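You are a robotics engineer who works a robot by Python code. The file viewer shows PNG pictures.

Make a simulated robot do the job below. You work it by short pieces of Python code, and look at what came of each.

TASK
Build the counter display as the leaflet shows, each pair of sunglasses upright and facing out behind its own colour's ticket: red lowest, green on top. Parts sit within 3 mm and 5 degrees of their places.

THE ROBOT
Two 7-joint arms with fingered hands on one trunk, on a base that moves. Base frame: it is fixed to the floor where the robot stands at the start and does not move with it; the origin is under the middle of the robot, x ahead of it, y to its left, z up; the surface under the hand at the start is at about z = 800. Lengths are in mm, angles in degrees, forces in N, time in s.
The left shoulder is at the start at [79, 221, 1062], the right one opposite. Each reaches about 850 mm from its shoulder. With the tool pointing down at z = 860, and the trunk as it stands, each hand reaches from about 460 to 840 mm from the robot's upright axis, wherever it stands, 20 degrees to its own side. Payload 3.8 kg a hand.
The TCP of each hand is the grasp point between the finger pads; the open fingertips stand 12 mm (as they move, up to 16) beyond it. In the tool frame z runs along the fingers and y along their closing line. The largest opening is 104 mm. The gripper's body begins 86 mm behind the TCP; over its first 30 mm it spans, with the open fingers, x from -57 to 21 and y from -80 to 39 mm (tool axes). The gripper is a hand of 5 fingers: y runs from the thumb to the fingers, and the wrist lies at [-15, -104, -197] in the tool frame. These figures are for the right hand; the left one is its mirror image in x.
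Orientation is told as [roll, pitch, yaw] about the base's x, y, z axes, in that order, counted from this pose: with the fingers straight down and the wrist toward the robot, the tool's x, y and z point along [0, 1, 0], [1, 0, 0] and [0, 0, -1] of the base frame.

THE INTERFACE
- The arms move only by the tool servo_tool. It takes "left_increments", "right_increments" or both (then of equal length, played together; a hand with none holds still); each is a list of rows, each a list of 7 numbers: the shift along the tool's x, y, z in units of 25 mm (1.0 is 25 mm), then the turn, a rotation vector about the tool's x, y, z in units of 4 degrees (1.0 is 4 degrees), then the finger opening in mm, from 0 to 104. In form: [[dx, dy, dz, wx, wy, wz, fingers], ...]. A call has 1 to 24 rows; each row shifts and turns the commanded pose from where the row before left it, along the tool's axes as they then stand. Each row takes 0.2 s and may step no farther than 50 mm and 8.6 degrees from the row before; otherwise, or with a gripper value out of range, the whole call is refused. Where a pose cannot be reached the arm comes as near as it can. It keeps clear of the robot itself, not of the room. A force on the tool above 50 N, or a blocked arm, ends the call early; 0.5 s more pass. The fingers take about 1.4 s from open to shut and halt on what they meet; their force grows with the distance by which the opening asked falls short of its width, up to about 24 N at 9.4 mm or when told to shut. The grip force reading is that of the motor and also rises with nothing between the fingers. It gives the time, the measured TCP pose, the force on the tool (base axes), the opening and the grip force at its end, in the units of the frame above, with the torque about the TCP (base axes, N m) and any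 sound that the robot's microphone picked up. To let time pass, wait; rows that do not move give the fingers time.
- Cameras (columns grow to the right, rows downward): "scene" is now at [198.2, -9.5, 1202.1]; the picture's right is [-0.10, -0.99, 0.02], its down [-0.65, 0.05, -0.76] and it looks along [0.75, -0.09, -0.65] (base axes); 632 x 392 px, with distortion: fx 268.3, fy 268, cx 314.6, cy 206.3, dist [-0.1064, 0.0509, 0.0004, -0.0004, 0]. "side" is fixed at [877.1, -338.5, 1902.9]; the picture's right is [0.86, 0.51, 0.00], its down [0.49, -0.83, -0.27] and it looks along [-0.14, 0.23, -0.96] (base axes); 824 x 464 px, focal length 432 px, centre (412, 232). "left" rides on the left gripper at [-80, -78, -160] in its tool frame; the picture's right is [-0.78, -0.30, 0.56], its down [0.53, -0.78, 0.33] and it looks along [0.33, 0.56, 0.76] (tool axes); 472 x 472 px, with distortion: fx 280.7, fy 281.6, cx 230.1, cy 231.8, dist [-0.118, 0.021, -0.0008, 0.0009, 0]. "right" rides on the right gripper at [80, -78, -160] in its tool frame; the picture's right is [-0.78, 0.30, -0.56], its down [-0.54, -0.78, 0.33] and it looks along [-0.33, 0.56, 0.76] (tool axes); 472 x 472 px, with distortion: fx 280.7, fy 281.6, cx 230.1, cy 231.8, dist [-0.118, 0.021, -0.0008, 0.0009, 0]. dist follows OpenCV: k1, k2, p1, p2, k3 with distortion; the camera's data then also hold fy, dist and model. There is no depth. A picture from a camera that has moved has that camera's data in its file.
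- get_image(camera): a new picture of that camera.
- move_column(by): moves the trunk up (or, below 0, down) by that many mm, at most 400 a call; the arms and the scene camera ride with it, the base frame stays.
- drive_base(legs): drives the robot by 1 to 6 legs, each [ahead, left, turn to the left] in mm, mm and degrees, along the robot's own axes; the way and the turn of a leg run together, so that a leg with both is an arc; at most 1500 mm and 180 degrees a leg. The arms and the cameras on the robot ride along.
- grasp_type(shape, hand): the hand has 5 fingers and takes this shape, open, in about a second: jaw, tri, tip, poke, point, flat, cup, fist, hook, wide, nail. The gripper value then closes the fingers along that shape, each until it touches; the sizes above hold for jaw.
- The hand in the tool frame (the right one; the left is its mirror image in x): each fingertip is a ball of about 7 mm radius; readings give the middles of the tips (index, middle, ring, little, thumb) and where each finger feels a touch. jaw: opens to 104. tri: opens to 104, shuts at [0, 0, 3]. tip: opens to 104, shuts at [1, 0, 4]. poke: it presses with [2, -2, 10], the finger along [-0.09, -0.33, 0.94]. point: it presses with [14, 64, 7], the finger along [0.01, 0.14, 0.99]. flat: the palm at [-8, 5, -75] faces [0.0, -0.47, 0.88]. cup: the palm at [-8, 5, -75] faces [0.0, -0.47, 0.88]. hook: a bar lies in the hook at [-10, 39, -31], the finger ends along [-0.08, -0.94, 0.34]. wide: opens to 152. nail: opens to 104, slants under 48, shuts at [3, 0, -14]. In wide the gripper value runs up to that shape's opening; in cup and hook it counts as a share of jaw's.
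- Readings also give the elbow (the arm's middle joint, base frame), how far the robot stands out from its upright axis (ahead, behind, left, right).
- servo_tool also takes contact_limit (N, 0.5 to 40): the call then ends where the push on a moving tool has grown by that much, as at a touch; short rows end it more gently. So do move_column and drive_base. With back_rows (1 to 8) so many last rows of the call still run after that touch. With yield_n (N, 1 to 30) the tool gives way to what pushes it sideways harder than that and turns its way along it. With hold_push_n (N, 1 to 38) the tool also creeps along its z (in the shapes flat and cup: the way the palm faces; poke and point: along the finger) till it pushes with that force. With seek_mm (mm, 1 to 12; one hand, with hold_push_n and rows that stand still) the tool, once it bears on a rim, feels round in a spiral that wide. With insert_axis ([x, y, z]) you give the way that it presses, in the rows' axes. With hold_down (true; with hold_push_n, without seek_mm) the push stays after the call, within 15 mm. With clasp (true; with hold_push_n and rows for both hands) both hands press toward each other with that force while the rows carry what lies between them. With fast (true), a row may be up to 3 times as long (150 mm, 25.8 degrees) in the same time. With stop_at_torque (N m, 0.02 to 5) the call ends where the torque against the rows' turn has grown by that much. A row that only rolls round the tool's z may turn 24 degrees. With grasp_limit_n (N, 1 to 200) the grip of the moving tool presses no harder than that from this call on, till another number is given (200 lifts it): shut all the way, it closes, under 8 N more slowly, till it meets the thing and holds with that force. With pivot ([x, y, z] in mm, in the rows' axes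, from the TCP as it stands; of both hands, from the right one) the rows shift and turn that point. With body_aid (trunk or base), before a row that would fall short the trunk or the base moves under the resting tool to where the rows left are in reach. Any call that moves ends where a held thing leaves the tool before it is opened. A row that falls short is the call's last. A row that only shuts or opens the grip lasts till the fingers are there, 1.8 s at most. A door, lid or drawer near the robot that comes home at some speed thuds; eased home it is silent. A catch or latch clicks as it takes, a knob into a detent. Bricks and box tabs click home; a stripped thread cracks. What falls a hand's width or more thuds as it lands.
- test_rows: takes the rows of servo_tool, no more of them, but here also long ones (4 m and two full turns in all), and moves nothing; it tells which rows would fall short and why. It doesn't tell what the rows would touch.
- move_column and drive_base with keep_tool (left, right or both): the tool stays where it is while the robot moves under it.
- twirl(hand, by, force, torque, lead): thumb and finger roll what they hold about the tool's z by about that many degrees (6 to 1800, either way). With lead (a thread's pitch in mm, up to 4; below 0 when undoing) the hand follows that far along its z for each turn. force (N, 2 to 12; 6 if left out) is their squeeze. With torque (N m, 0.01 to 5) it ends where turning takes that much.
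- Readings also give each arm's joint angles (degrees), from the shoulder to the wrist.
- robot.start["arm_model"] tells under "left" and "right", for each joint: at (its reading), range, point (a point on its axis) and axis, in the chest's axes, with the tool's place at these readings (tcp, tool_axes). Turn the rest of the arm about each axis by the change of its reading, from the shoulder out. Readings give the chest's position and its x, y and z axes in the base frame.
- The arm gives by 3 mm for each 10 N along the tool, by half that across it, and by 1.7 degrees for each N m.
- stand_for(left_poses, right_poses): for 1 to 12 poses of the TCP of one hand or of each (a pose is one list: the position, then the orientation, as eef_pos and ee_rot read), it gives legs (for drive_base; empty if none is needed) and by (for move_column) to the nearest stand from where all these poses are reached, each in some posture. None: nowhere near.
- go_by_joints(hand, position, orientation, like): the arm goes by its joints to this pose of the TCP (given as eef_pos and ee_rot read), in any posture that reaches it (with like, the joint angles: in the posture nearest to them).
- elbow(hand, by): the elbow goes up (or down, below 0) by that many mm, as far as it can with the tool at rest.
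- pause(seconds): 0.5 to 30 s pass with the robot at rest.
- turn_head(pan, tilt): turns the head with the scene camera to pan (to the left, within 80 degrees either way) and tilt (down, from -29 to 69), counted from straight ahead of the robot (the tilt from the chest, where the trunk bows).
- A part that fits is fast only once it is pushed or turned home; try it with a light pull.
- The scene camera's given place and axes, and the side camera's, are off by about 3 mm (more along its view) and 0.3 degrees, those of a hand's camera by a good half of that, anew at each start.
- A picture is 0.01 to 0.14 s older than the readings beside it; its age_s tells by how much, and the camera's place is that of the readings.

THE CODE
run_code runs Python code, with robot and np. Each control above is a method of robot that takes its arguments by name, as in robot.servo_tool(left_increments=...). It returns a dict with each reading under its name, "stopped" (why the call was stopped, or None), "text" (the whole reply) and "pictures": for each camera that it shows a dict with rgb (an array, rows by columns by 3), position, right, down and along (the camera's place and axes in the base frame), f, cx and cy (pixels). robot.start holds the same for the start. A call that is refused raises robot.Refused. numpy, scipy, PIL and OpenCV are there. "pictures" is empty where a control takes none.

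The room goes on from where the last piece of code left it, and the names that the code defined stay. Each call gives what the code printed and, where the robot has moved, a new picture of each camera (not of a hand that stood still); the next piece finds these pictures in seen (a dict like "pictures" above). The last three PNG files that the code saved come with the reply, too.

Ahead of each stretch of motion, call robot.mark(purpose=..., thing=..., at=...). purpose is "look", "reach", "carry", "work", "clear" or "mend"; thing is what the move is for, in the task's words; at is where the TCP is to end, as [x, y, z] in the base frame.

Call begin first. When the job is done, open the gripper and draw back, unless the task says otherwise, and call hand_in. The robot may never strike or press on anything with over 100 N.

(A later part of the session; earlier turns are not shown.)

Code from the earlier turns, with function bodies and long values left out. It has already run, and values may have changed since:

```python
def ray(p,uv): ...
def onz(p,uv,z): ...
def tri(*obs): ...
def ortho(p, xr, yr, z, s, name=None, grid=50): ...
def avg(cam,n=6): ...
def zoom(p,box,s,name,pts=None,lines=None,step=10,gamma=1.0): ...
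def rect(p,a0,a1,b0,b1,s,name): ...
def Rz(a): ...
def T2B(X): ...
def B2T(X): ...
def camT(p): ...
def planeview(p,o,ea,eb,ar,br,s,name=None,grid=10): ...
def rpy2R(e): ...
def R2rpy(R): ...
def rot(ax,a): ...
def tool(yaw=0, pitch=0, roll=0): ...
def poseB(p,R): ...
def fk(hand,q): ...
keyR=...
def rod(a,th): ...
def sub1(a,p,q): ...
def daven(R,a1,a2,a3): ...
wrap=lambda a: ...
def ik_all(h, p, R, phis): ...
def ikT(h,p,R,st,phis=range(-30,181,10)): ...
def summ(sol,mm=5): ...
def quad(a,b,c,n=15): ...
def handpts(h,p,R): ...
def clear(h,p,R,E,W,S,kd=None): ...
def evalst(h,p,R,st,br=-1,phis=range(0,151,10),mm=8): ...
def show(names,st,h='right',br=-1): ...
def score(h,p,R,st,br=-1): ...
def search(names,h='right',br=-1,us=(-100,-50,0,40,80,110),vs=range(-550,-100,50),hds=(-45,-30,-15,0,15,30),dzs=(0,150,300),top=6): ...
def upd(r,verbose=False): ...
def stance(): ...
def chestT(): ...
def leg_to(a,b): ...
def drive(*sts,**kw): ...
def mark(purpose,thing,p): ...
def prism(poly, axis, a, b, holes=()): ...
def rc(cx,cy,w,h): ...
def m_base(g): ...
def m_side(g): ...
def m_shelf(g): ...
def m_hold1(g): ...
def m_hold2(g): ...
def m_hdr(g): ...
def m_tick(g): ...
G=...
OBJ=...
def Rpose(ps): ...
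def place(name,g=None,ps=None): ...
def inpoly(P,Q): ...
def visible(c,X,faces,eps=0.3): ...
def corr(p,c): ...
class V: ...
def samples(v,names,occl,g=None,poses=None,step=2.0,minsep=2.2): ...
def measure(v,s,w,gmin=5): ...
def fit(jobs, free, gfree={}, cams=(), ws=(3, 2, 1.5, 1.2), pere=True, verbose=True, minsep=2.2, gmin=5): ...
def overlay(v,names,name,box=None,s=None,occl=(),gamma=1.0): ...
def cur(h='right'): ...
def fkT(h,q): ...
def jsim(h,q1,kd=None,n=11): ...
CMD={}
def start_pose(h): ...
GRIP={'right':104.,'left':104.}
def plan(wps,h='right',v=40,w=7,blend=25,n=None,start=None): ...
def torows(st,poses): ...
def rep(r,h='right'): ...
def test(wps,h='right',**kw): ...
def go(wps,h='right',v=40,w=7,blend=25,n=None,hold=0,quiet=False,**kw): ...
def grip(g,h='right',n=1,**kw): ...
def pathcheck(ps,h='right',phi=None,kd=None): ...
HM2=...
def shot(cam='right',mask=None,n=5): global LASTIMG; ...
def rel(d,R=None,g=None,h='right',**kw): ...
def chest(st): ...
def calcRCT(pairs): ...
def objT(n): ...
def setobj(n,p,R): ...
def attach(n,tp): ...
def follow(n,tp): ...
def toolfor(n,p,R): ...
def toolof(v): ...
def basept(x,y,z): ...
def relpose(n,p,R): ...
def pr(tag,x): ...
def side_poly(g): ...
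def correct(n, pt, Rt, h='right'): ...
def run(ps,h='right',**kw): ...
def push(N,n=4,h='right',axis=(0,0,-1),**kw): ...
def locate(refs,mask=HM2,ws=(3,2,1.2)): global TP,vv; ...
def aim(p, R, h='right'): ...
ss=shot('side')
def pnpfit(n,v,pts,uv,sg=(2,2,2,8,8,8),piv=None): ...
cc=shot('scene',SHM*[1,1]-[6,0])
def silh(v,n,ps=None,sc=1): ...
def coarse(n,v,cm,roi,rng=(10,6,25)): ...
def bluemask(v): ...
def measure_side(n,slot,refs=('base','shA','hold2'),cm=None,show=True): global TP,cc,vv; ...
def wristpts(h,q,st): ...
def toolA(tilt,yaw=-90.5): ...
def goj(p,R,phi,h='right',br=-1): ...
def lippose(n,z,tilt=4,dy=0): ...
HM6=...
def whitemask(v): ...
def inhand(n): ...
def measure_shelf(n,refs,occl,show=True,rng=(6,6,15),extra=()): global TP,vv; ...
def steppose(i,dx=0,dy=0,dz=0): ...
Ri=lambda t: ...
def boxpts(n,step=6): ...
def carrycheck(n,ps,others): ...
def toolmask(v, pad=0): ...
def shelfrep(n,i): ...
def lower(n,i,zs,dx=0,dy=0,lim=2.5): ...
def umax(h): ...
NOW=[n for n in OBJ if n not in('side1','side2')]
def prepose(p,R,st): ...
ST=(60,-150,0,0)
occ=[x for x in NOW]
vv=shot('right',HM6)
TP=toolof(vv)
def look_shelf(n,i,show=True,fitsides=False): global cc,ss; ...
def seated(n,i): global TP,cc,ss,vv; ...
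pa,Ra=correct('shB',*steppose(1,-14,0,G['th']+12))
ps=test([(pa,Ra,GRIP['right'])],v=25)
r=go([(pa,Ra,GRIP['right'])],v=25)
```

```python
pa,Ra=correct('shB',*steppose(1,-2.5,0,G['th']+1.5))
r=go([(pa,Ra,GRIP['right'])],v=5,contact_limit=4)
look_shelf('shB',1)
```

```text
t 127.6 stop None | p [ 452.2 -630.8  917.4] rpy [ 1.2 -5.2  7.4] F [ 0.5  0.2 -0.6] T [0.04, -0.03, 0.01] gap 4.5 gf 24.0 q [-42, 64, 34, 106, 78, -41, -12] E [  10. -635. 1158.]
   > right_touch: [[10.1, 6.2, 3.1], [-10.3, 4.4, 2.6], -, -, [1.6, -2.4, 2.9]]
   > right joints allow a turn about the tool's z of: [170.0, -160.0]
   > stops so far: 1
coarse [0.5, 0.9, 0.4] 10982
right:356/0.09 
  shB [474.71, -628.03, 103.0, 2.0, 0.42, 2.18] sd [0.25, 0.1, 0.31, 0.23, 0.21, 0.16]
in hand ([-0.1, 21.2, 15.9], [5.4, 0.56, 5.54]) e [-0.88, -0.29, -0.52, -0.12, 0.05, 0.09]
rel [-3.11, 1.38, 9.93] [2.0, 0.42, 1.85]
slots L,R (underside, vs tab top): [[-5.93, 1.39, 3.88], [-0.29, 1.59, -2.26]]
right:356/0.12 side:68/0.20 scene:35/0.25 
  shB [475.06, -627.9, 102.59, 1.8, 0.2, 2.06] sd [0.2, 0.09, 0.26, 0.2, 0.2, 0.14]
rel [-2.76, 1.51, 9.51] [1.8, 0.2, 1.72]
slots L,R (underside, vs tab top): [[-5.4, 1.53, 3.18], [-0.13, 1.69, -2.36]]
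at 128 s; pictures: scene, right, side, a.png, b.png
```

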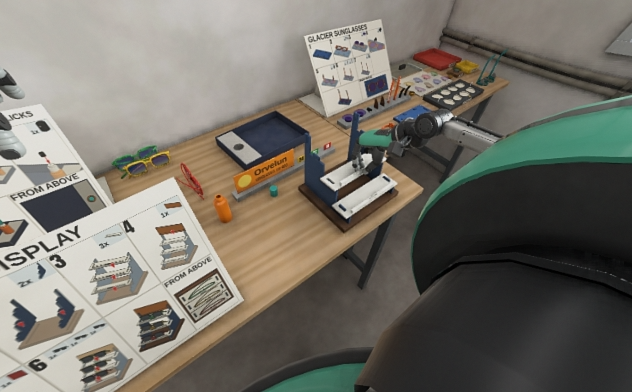

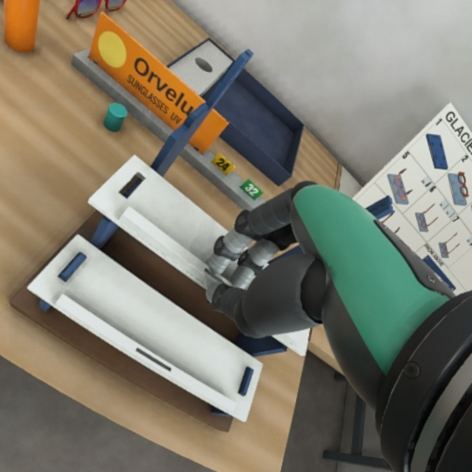

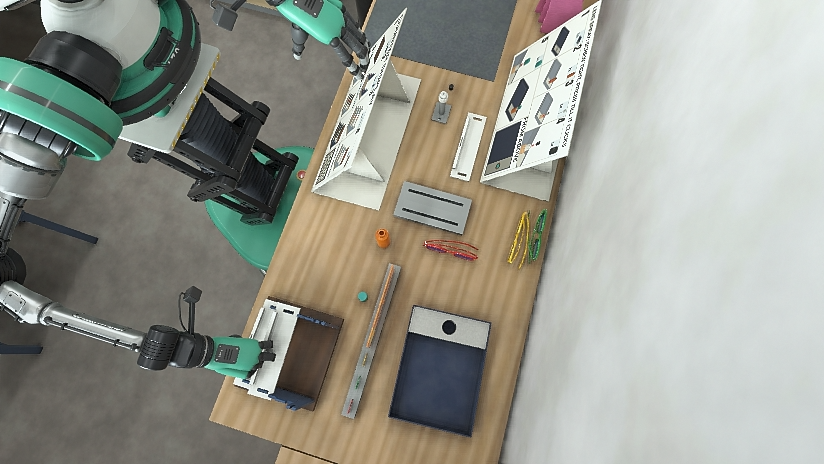

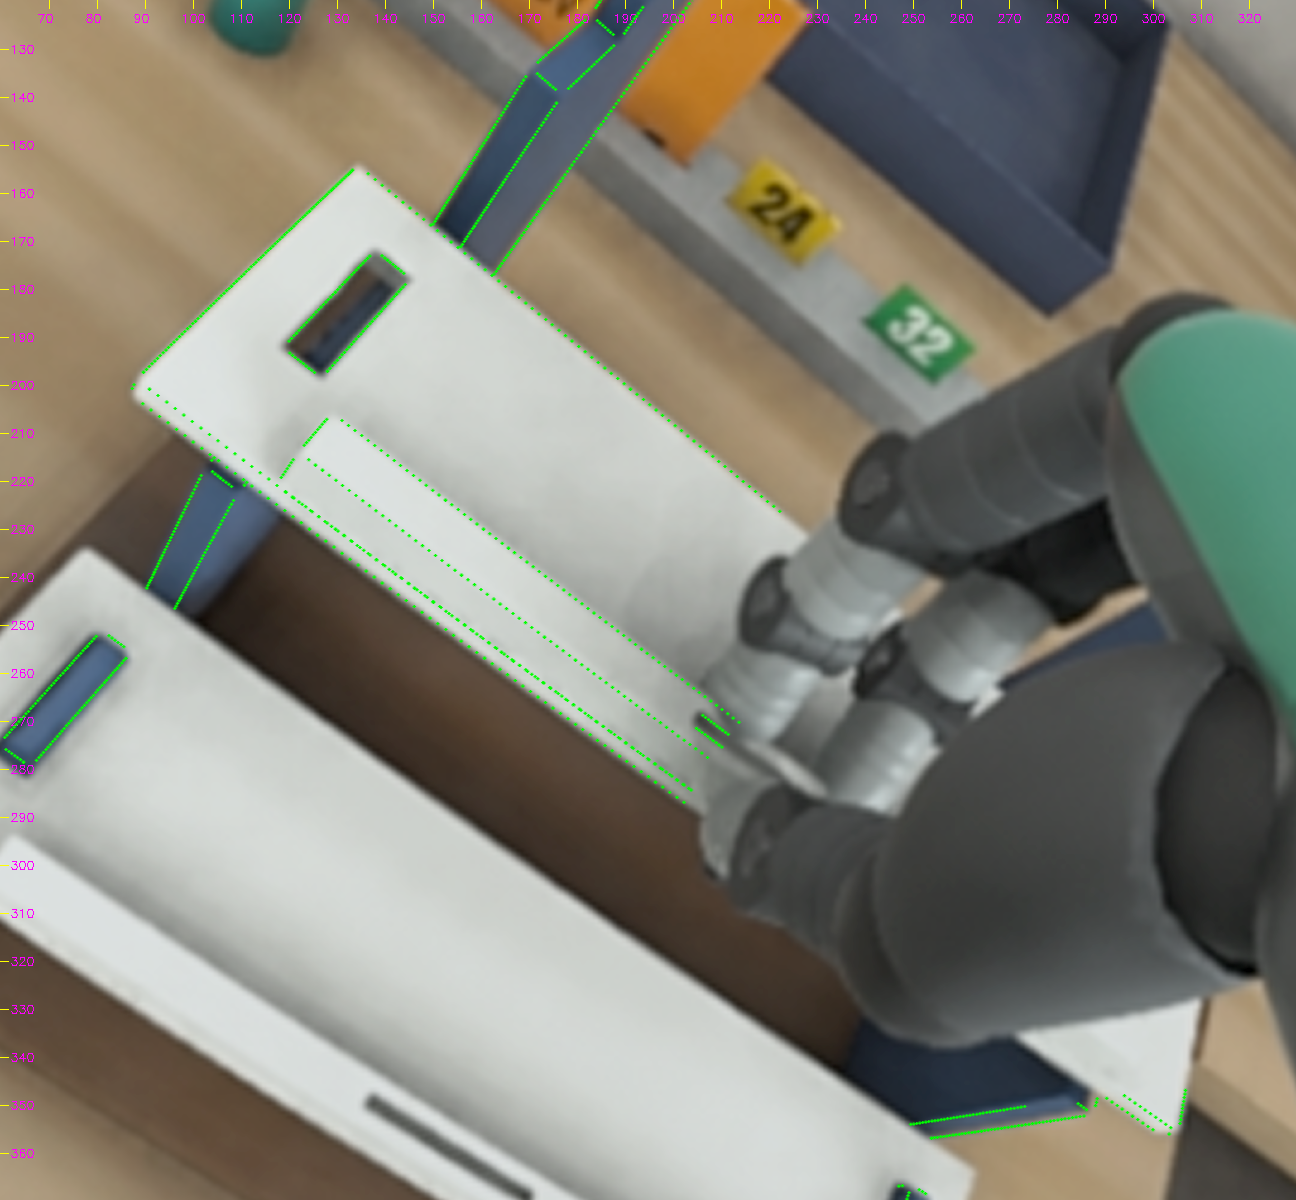

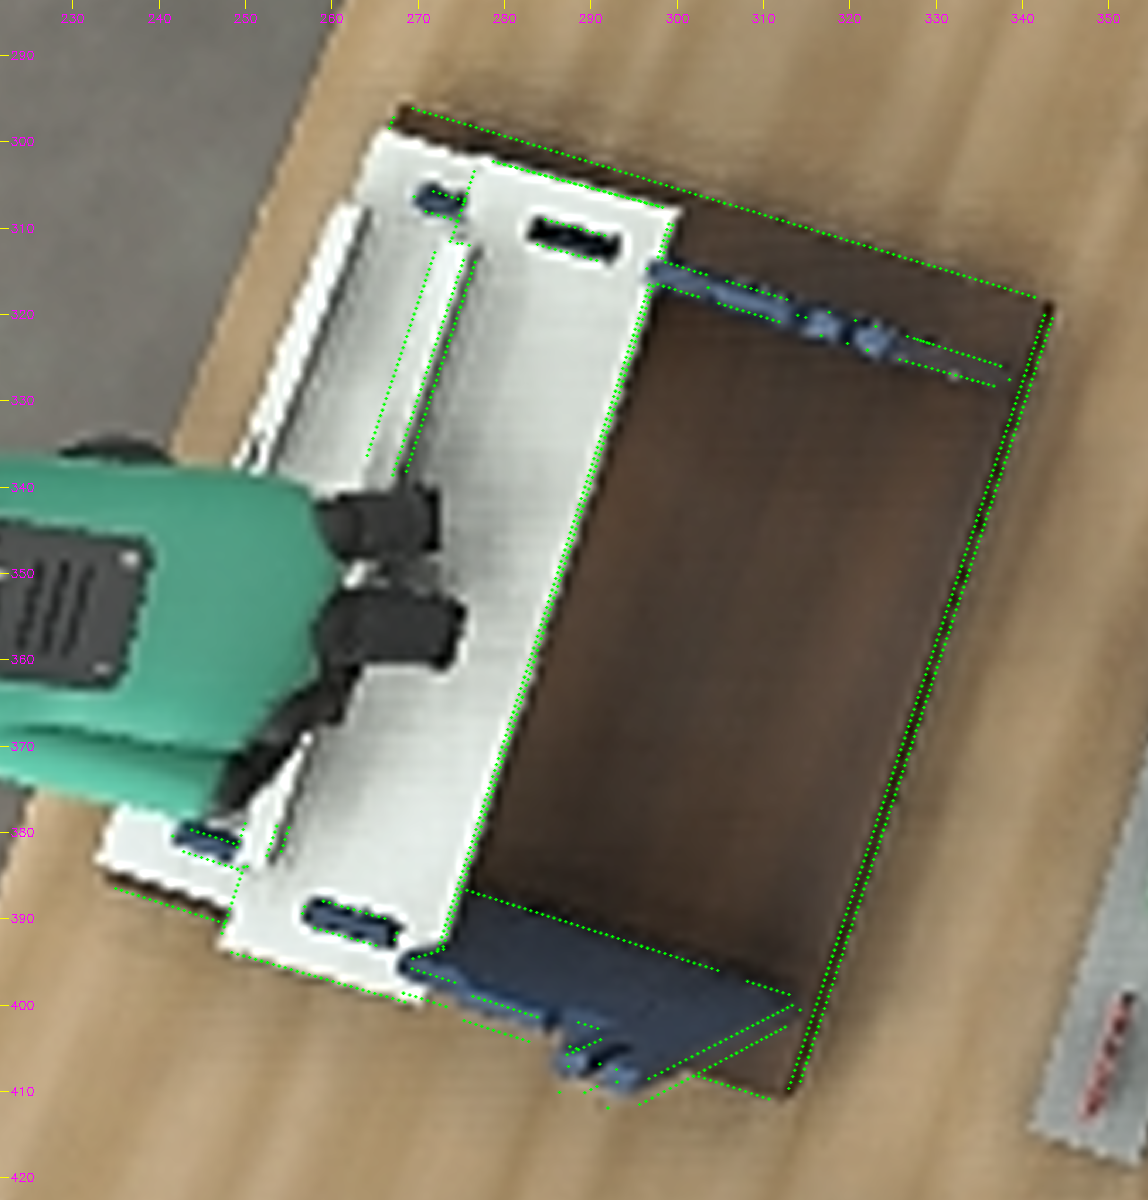

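```python
keepS={k:list(OBJ[k][1]) for k in('sL','sR')}; print(keepS)
occ=list(NOW)
fit([(vv,['sL','sR'],occ),(ss,['sL','sR'],occ),(cc,['sL','sR'],occ)],{'sL':[.5,.3,0,2,0,.2],'sR':[.5,.3,0,2,0,.2]},ws=(4,3,2,1.2),pere=False,minsep=1.5)
shelfrep('shB',1)
overlay(ss,['shB','sL','sR','base'],'b.png',occl=occ); overlay(cc,['shB','sL','sR','base','shA'],'a.png',occl=occ)
fitS={k:list(OBJ[k][1]) for k in('sL','sR')}
for k in keepS: OBJ[k][1]=list(keepS[k])
```

```text
{'sL': [487.6384205763661, -541.2698439075378, 14.75, 0.006502314812845804, 0, 0.22270665231032213], 'sR': [488.6560537919716, -717.3086387690279, 14.75, 0.06280297137153742, 0, 0.30848375147710494]}
right:310/0.15 side:78/0.19 scene:70/0.24 
  sL [487.22, -541.16, 14.75, 0.12, 0, 0.23] sd [0.2, 0.15, 0.08, 0.07]
  sR [488.43, -717.33, 14.75, -1.03, 0, 0.32] sd [0.16, 0.23, 0.15, 0.14]
rel [-2.44, 0.8, 9.52] [1.8, 0.2, 1.66]
slots L,R (underside, vs tab top): [[-4.98, 0.82, 3.19], [0.1, 0.98, -2.35]]
at 128 s; pictures: b.png, a.png
```

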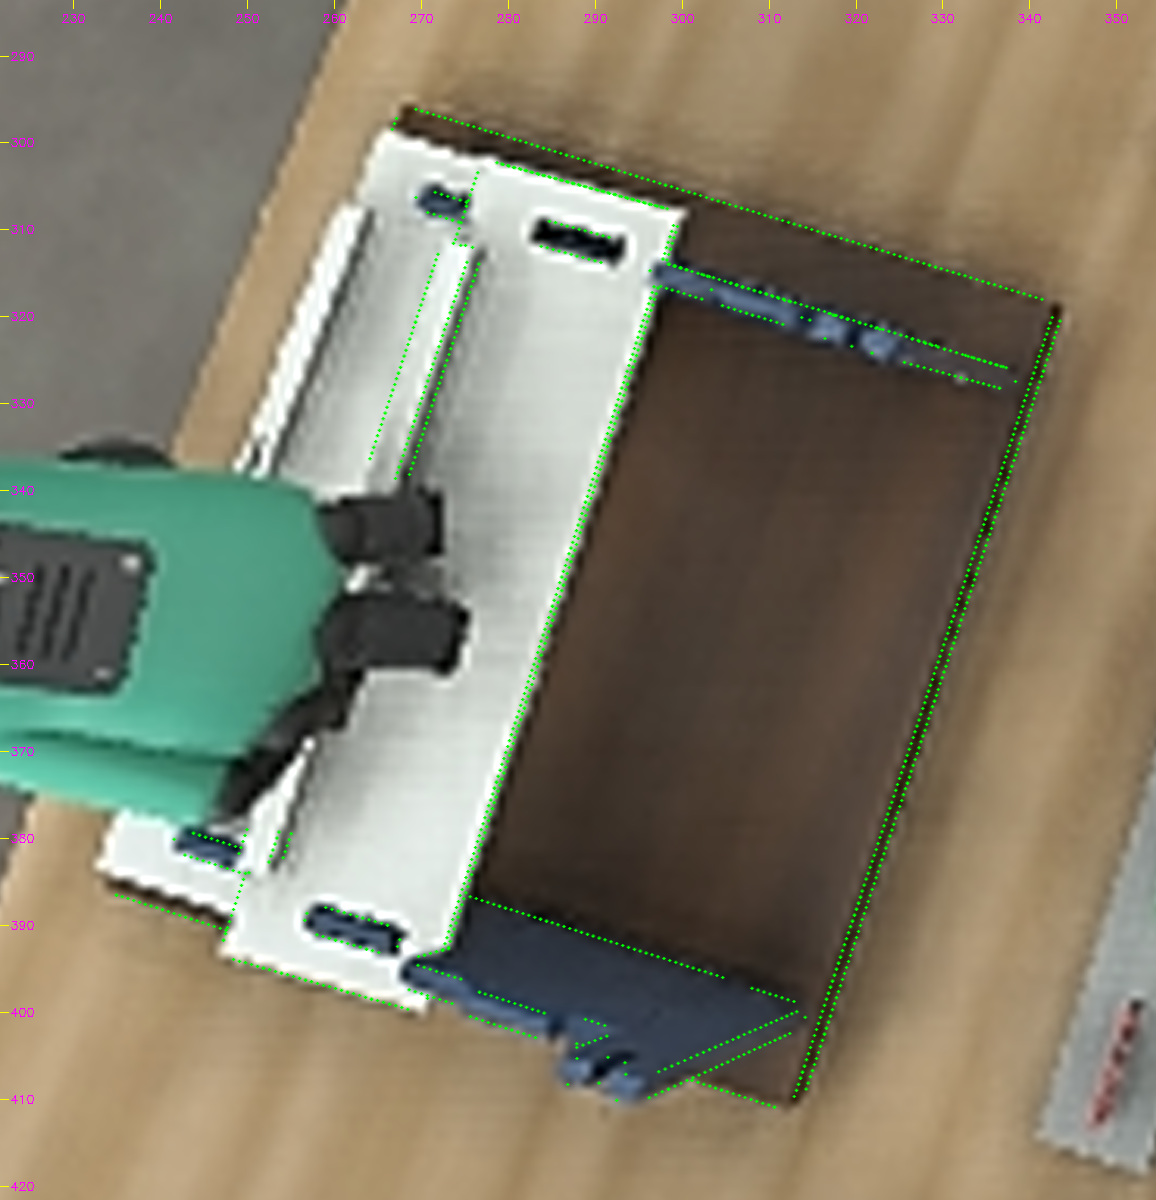

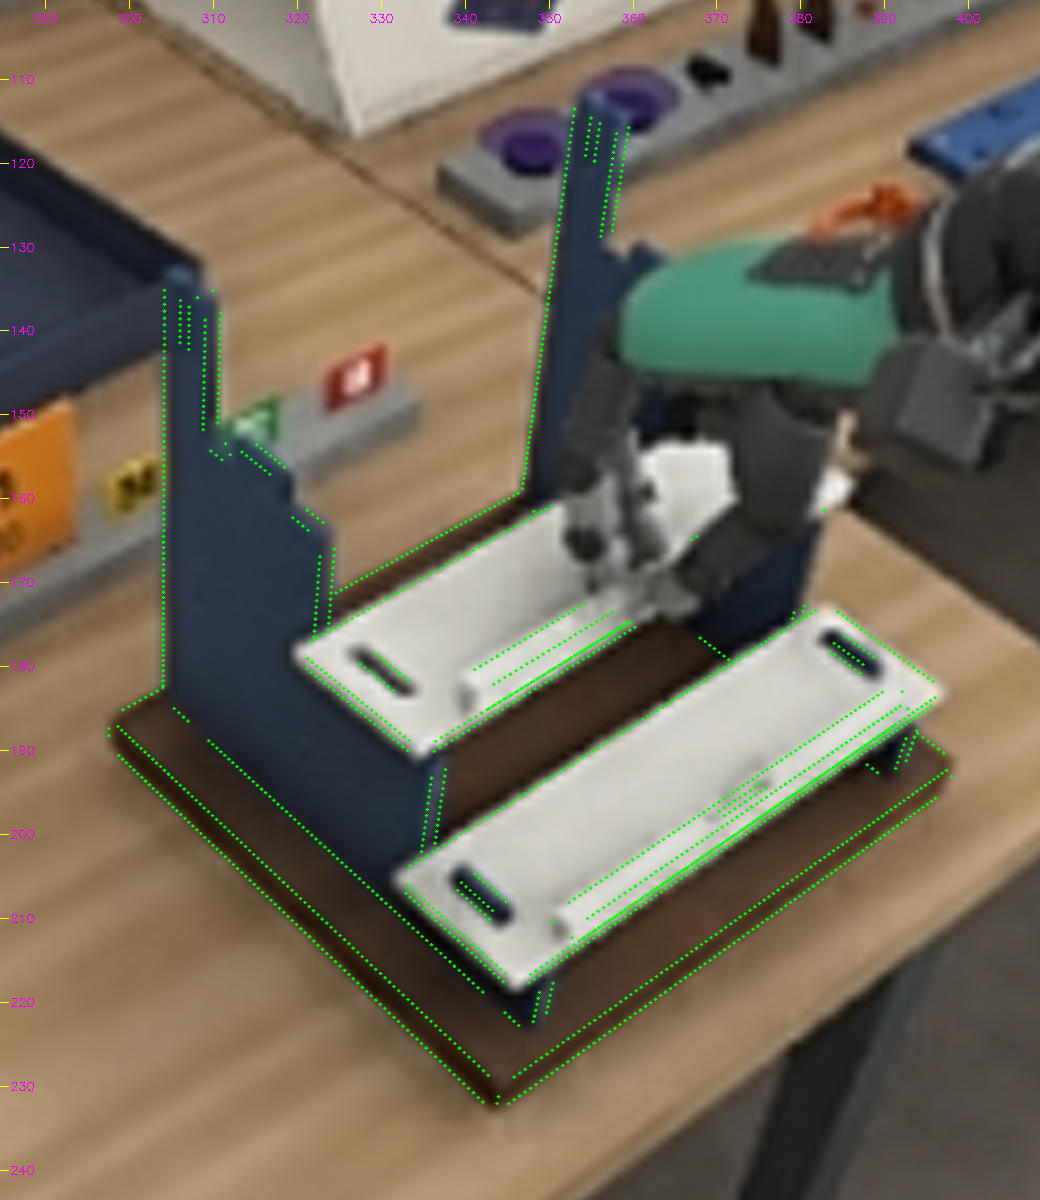

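```python
b,B=steppose(1,0,0,9.4)
pa,Ra=correct('shB',b,B@rot([1,0,0],1.5))
r=go([(pa,Ra,GRIP['right'])],n=3,contact_limit=4)
look_shelf('shB',1)
```

```text
t 128.5 stop None | p [ 455.4 -632.1  917.9] rpy [ 1.  -5.3  5.7] F [-2.  -0.2  0. ] T [0.02, 0.05, -0.07] gap 4.6 gf 23.6 q [-42, 64, 34, 106, 75, -40, -8] E [  13. -634. 1159.]
   > right_touch: [[11.0, 5.9, 2.7], [-9.7, 4.5, 3.1], -, -, [-0.1, -2.5, 2.3]]
   > right joints allow a turn about the tool's z of: [170.0, -160.0]
   > stops so far: 1
coarse [-2.5, 1.9, -0.6] 11074
right:353/0.10 
  shB [477.44, -629.64, 101.66, 0.23, 1.64, 0.49] sd [0.25, 0.1, 0.32, 0.25, 0.21, 0.17]
in hand ([-0.7, 20.6, 16.6], [6.94, -0.78, 5.32]) e [0.07, 0.11, -0.15, -0.11, -0.2, 0.03]
rel [-0.39, -0.25, 8.58] [0.23, 1.64, 0.16]
slots L,R (underside, vs tab top): [[-0.63, -0.24, -0.26], [-0.15, -0.23, -0.95]]
right:357/0.11 side:58/0.21 scene:38/0.27 
  shB [477.66, -629.56, 101.41, 0.1, 1.51, 0.42] sd [0.2, 0.09, 0.26, 0.21, 0.19, 0.14]
rel [-0.17, -0.17, 8.33] [0.1, 1.51, 0.09]
slots L,R (underside, vs tab top): [[-0.3, -0.16, -0.69], [-0.04, -0.16, -1.01]]
at 128 s; pictures: scene, right, side, a.png, b.png
```

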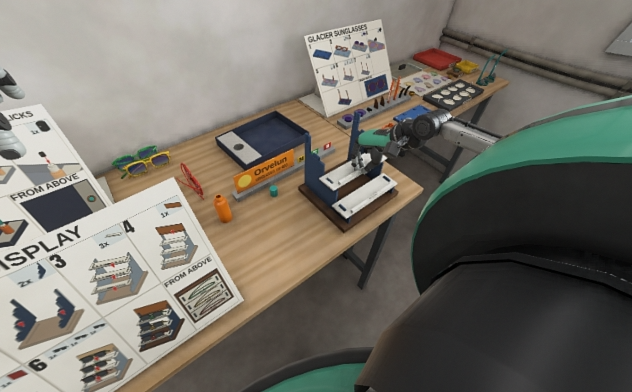

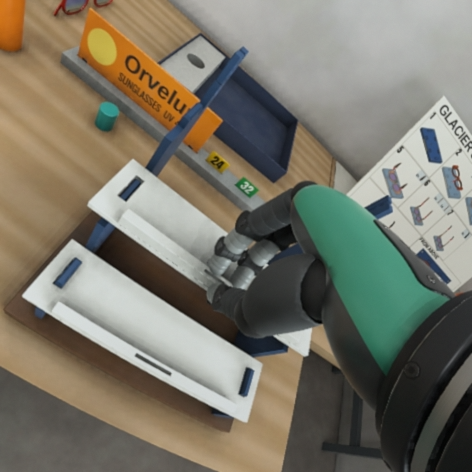

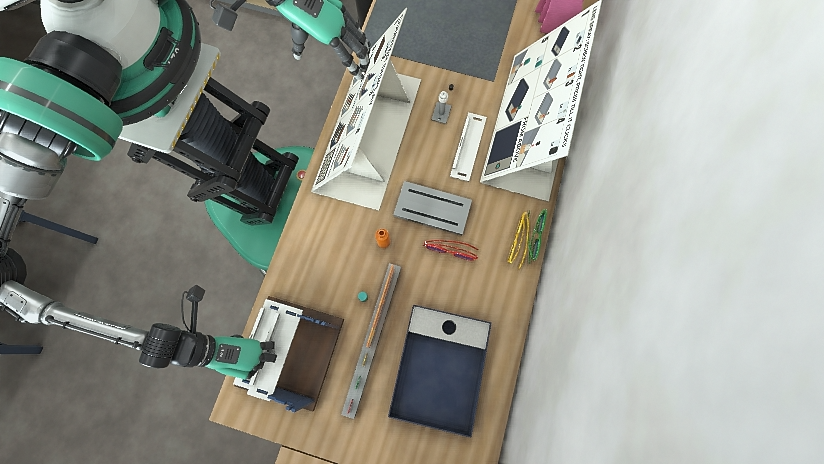

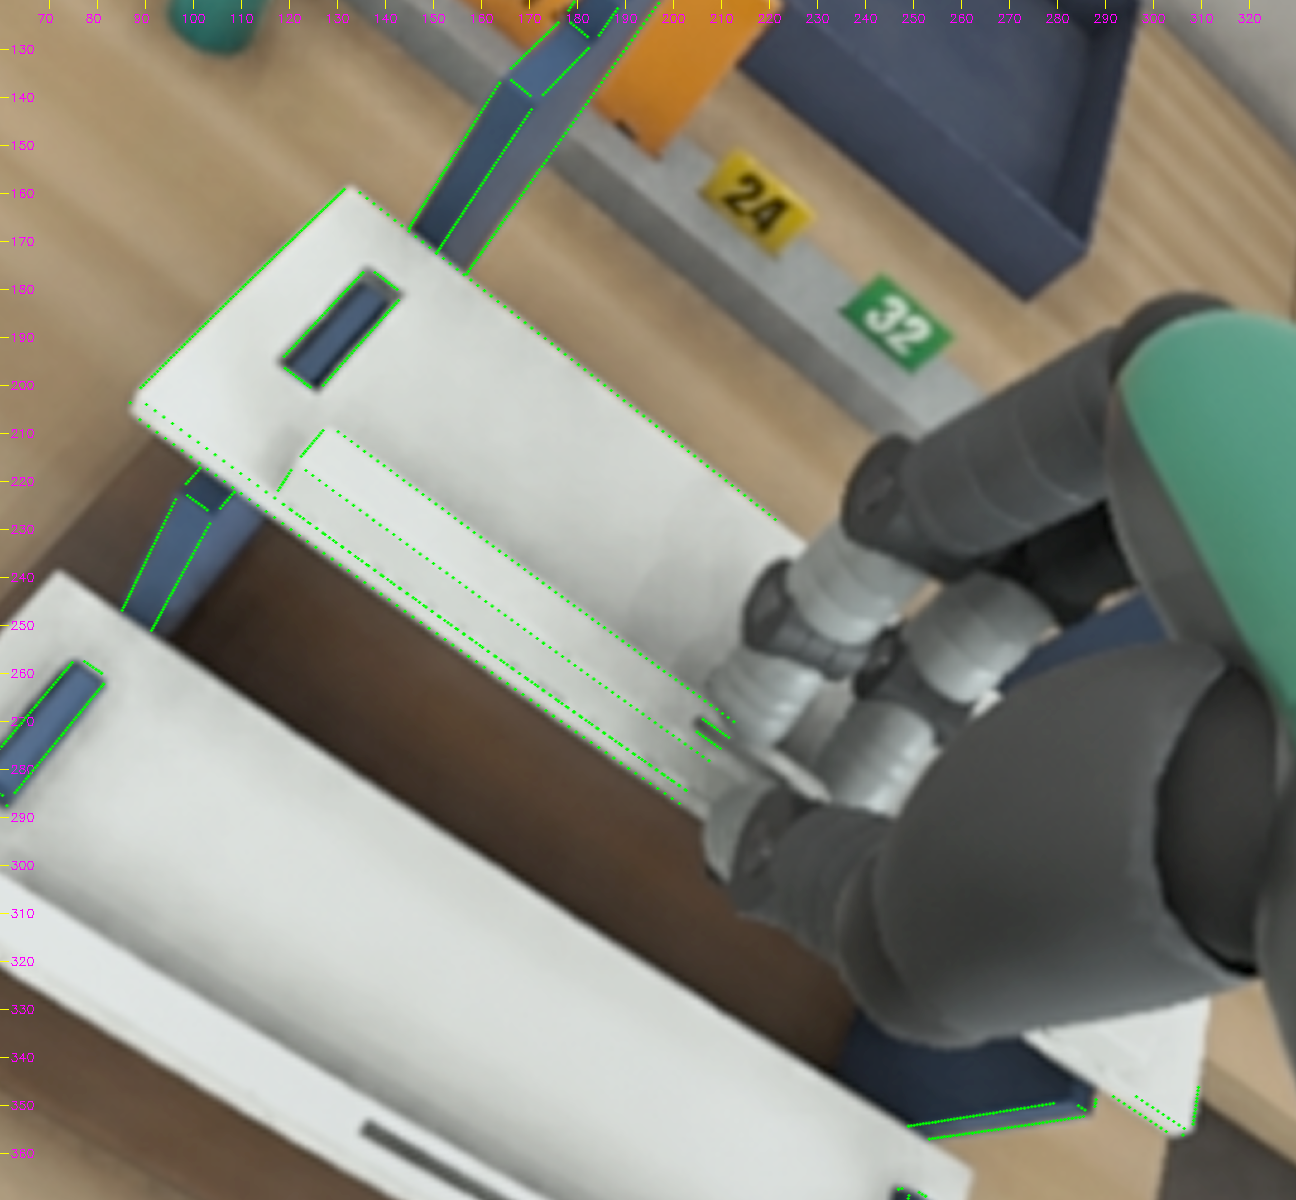

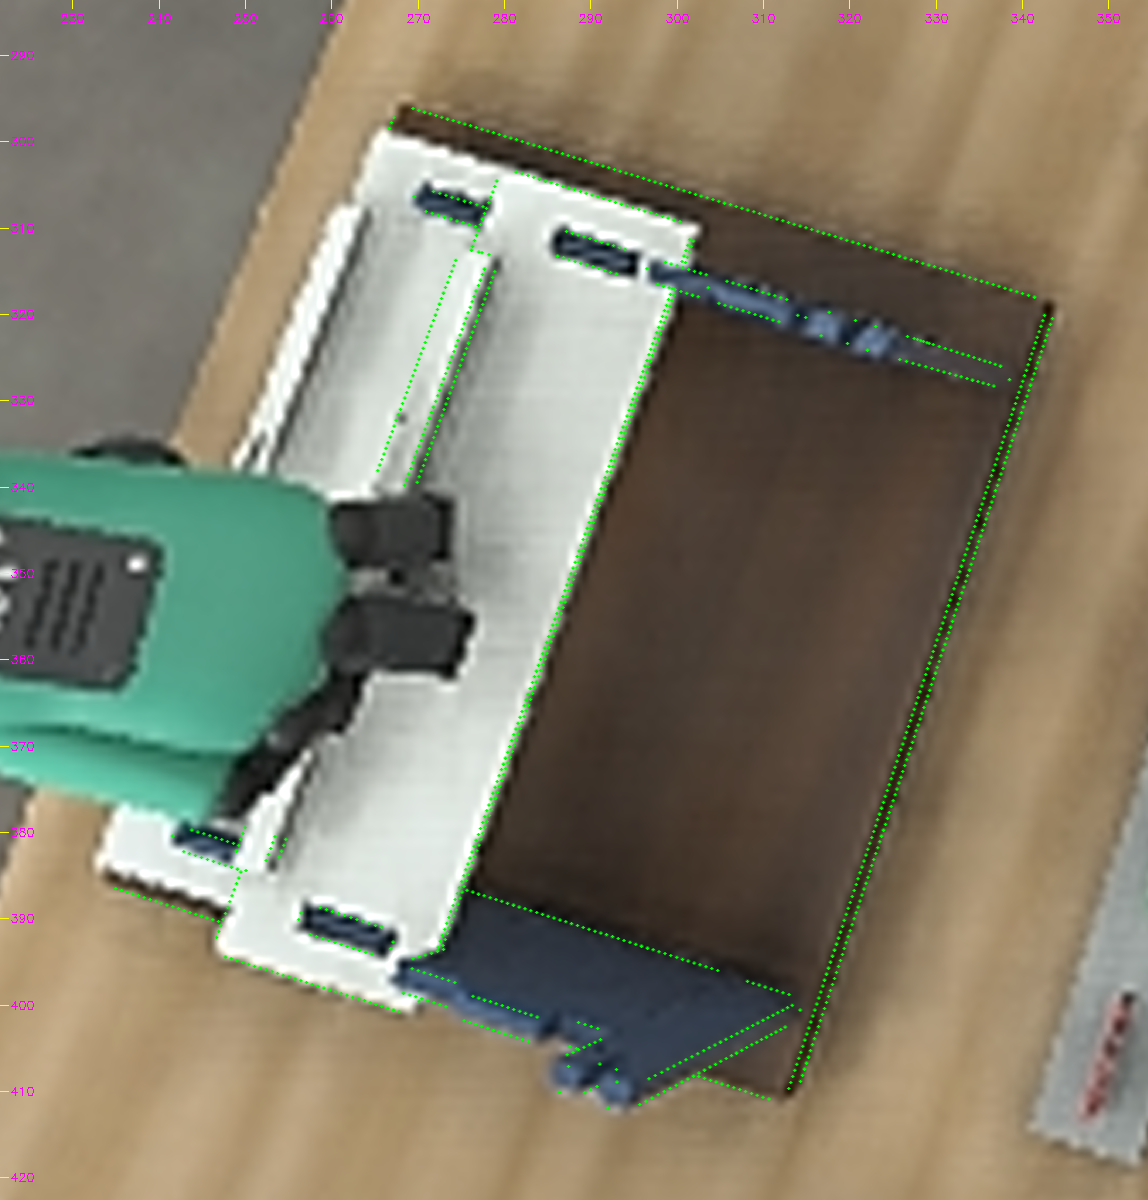

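```python
mark('work','middle shelf',keyR['mid'][0])
r=lower('shB',1,[7.3,6,4.5,3,1.5,0,-1,-2],dx=-0.4,lim=4)
look_shelf('shB',1)
```

```text
t 130.7 stop stopped in row 8 (right hand): the force on the tool changed by as much as was asked; the commanded pose now lies on the row's line, as far along as the tool got | p [ 453.9 -631.5  909.9] rpy [ 0.7 -6.5  5.5] F [-0.4 -0.   0. ] T [0.02, 0.03, -0.09] gap 4.0 gf 24.3 q [-42, 63, 32, 106, 75, -38, -9] E [   9. -635. 1154.]
   > right_touch: [[10.4, 5.7, 3.2], [-11.8, 4.2, 2.1], -, -, [-0.5, -2.8, 3.0]]
   > right joints allow a turn about the tool's z of: [170.0, -160.0]
   > stops so far: 1
coarse [-0.5, -0.3, 0.0] 11517
right:295/0.09 
  shB [477.05, -629.88, 94.5, 0.27, -0.38, 0.77] sd [0.26, 0.11, 0.36, 0.26, 0.35, 0.17]
in hand ([-0.5, 20.5, 16.2], [6.3, -0.72, 4.87]) e [-0.25, 0.52, -0.07, -0.08, -0.01, 0.03]
rel [-0.78, -0.49, 1.42] [0.27, -0.38, 0.44]
slots L,R (underside, vs tab top): [[-1.45, -0.47, -7.24], [-0.11, -0.46, -8.06]]
right:295/0.11 side:44/0.23 scene:30/0.29 
  shB [477.23, -629.82, 94.35, 0.11, -0.56, 0.67] sd [0.22, 0.09, 0.31, 0.22, 0.33, 0.14]
rel [-0.6, -0.43, 1.27] [0.11, -0.56, 0.34]
slots L,R (underside, vs tab top): [[-1.13, -0.41, -7.62], [-0.08, -0.41, -7.95]]
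at 131 s; pictures: scene, right, side, a.png, b.png
```

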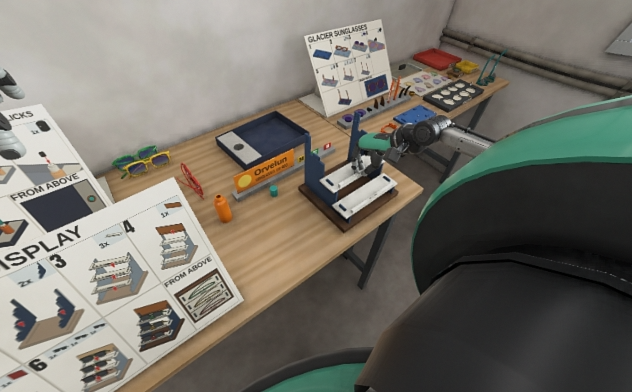

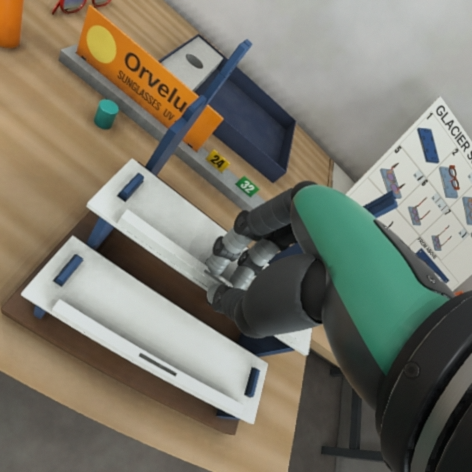

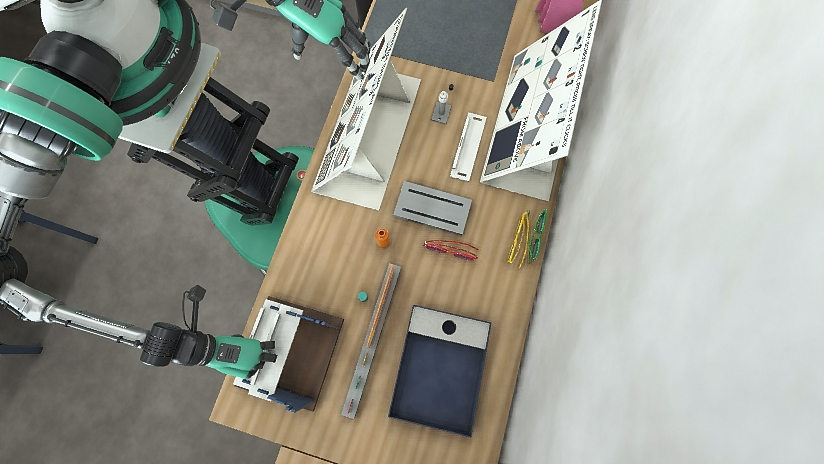

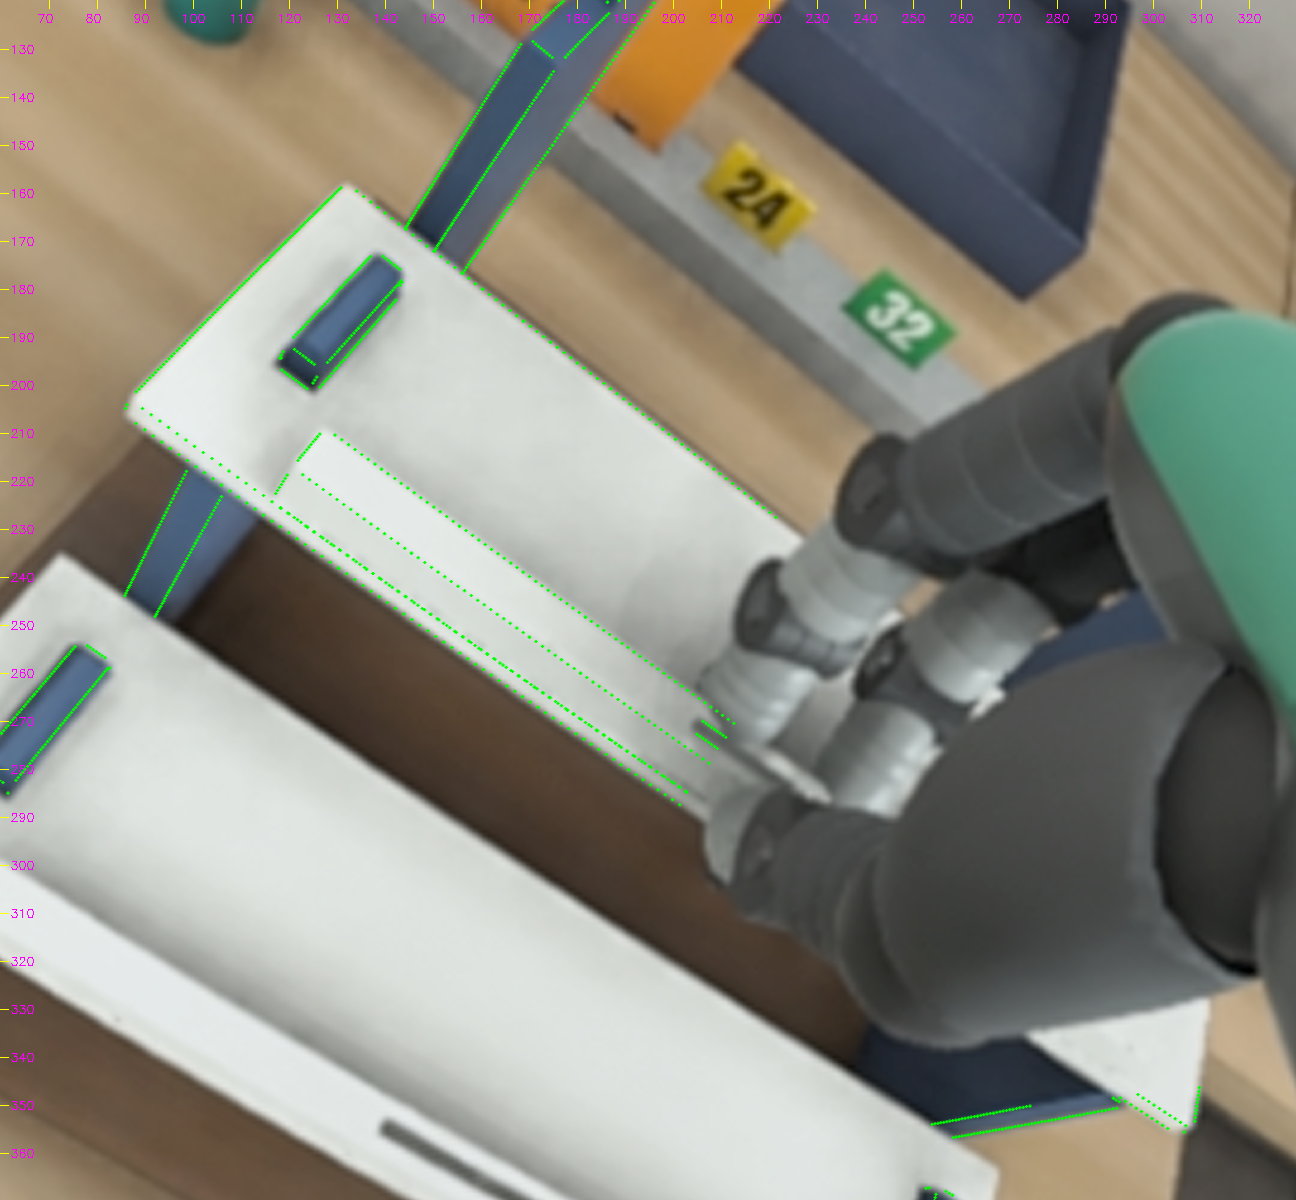

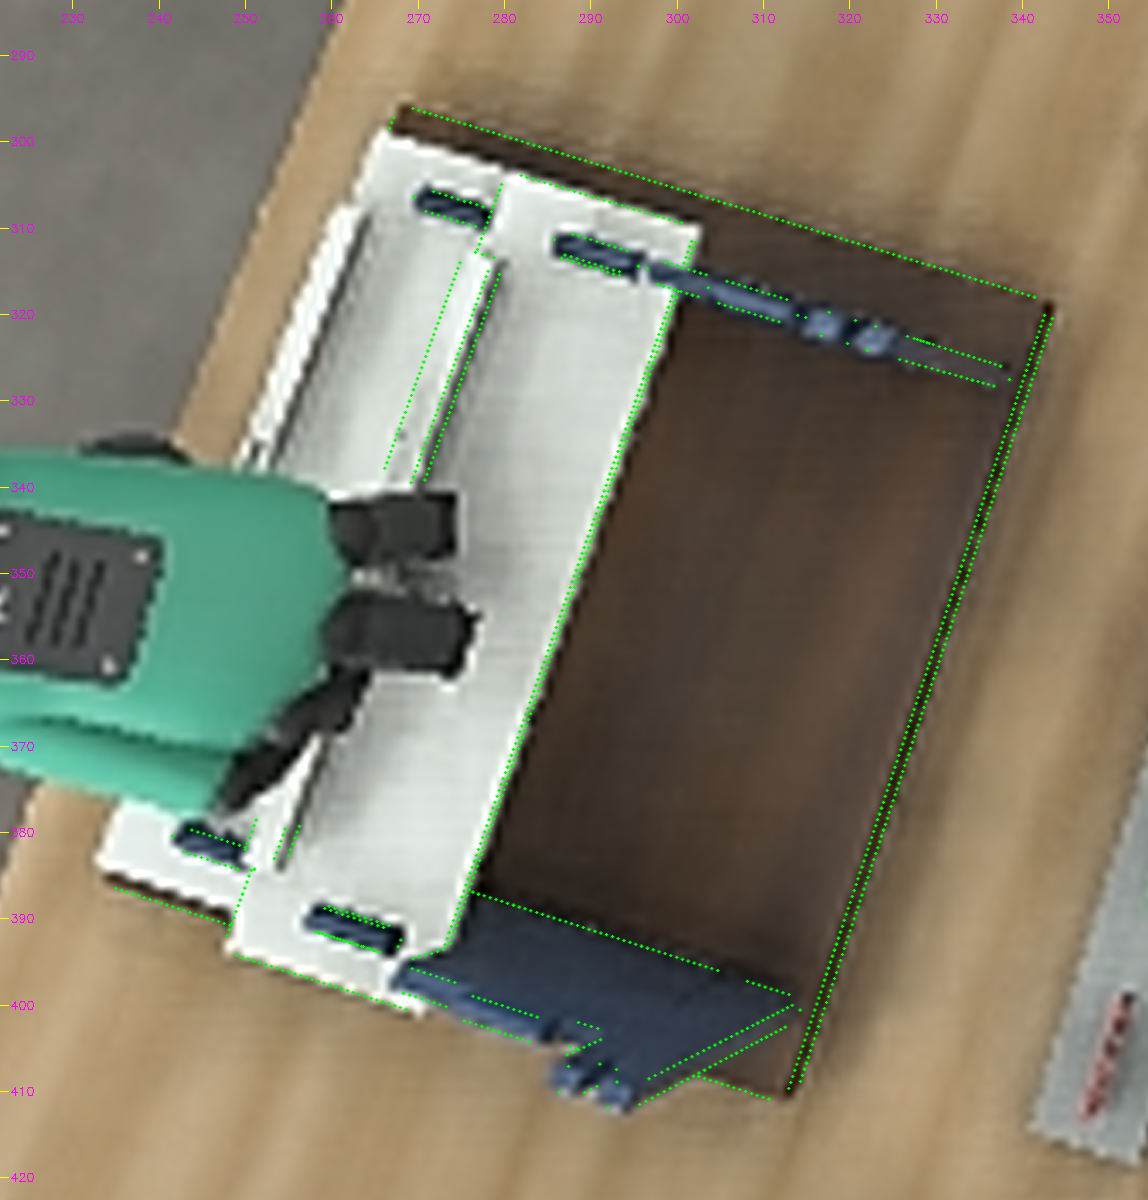

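```python
r=push(5,3)
mark('clear','middle shelf',cur()[0]+[0,0,100])
r=grip(24)
seated('shB',1)
```

```text
t 131.4 stop None | p [ 453.9 -631.3  909.4] rpy [ 0.5 -6.7  5.6] F [-0.9 -0.1  4.1] T [0.03, 0.03, -0.08] gap 4.7 gf 23.7 q [-42, 63, 32, 106, 75, -38, -10] E [   9. -635. 1154.]
   > right_mean force: [-0.88, -0.28, 1.96]
   > right_touch: [[9.4, 5.1, 2.8], [-11.4, 4.0, 2.7], -, -, [0.6, -3.5, 2.6]]
   > right joints allow a turn about the tool's z of: [170.0, -160.0]
   > stops so far: 1
t 133.8 stop None | p [ 455.5 -631.6  909.1] rpy [ 0.7 -6.7  5.6] F [ 1.  -0.8 -0.4] T [-0.0, -0.02, 0.0] gap 26.8 gf 0.1 q [-42, 63, 32, 106, 75, -38, -10] E [   9. -635. 1154.]
   > right_mean force: [0.02, -0.07, 0.3]
   > right joints allow a turn about the tool's z of: [170.0, -160.0]
   > stops so far: 1
   tips [[8.8, 19.1, 3.3], [-9.2, 18.5, 2.6], [-24.9, -7.4, -56.2], [-36.1, -7.7, -61.6], [-0.9, -20.0, 2.9]]
right:397/0.11 side:44/0.16 scene:34/0.37 
  shB [477.73, -630.03, 93.58, 0.05, 0.66, 0.41] sd [0.19, 0.1, 0.32, 0.2, 0.36, 0.13]
rel [-0.1, -0.64, 0.5] [0.05, 0.66, 0.08]
slots L,R (underside, vs tab top): [[-0.23, -0.64, -8.55], [0.02, -0.64, -8.71]]
at 134 s; pictures: scene, right, side, a.png
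```

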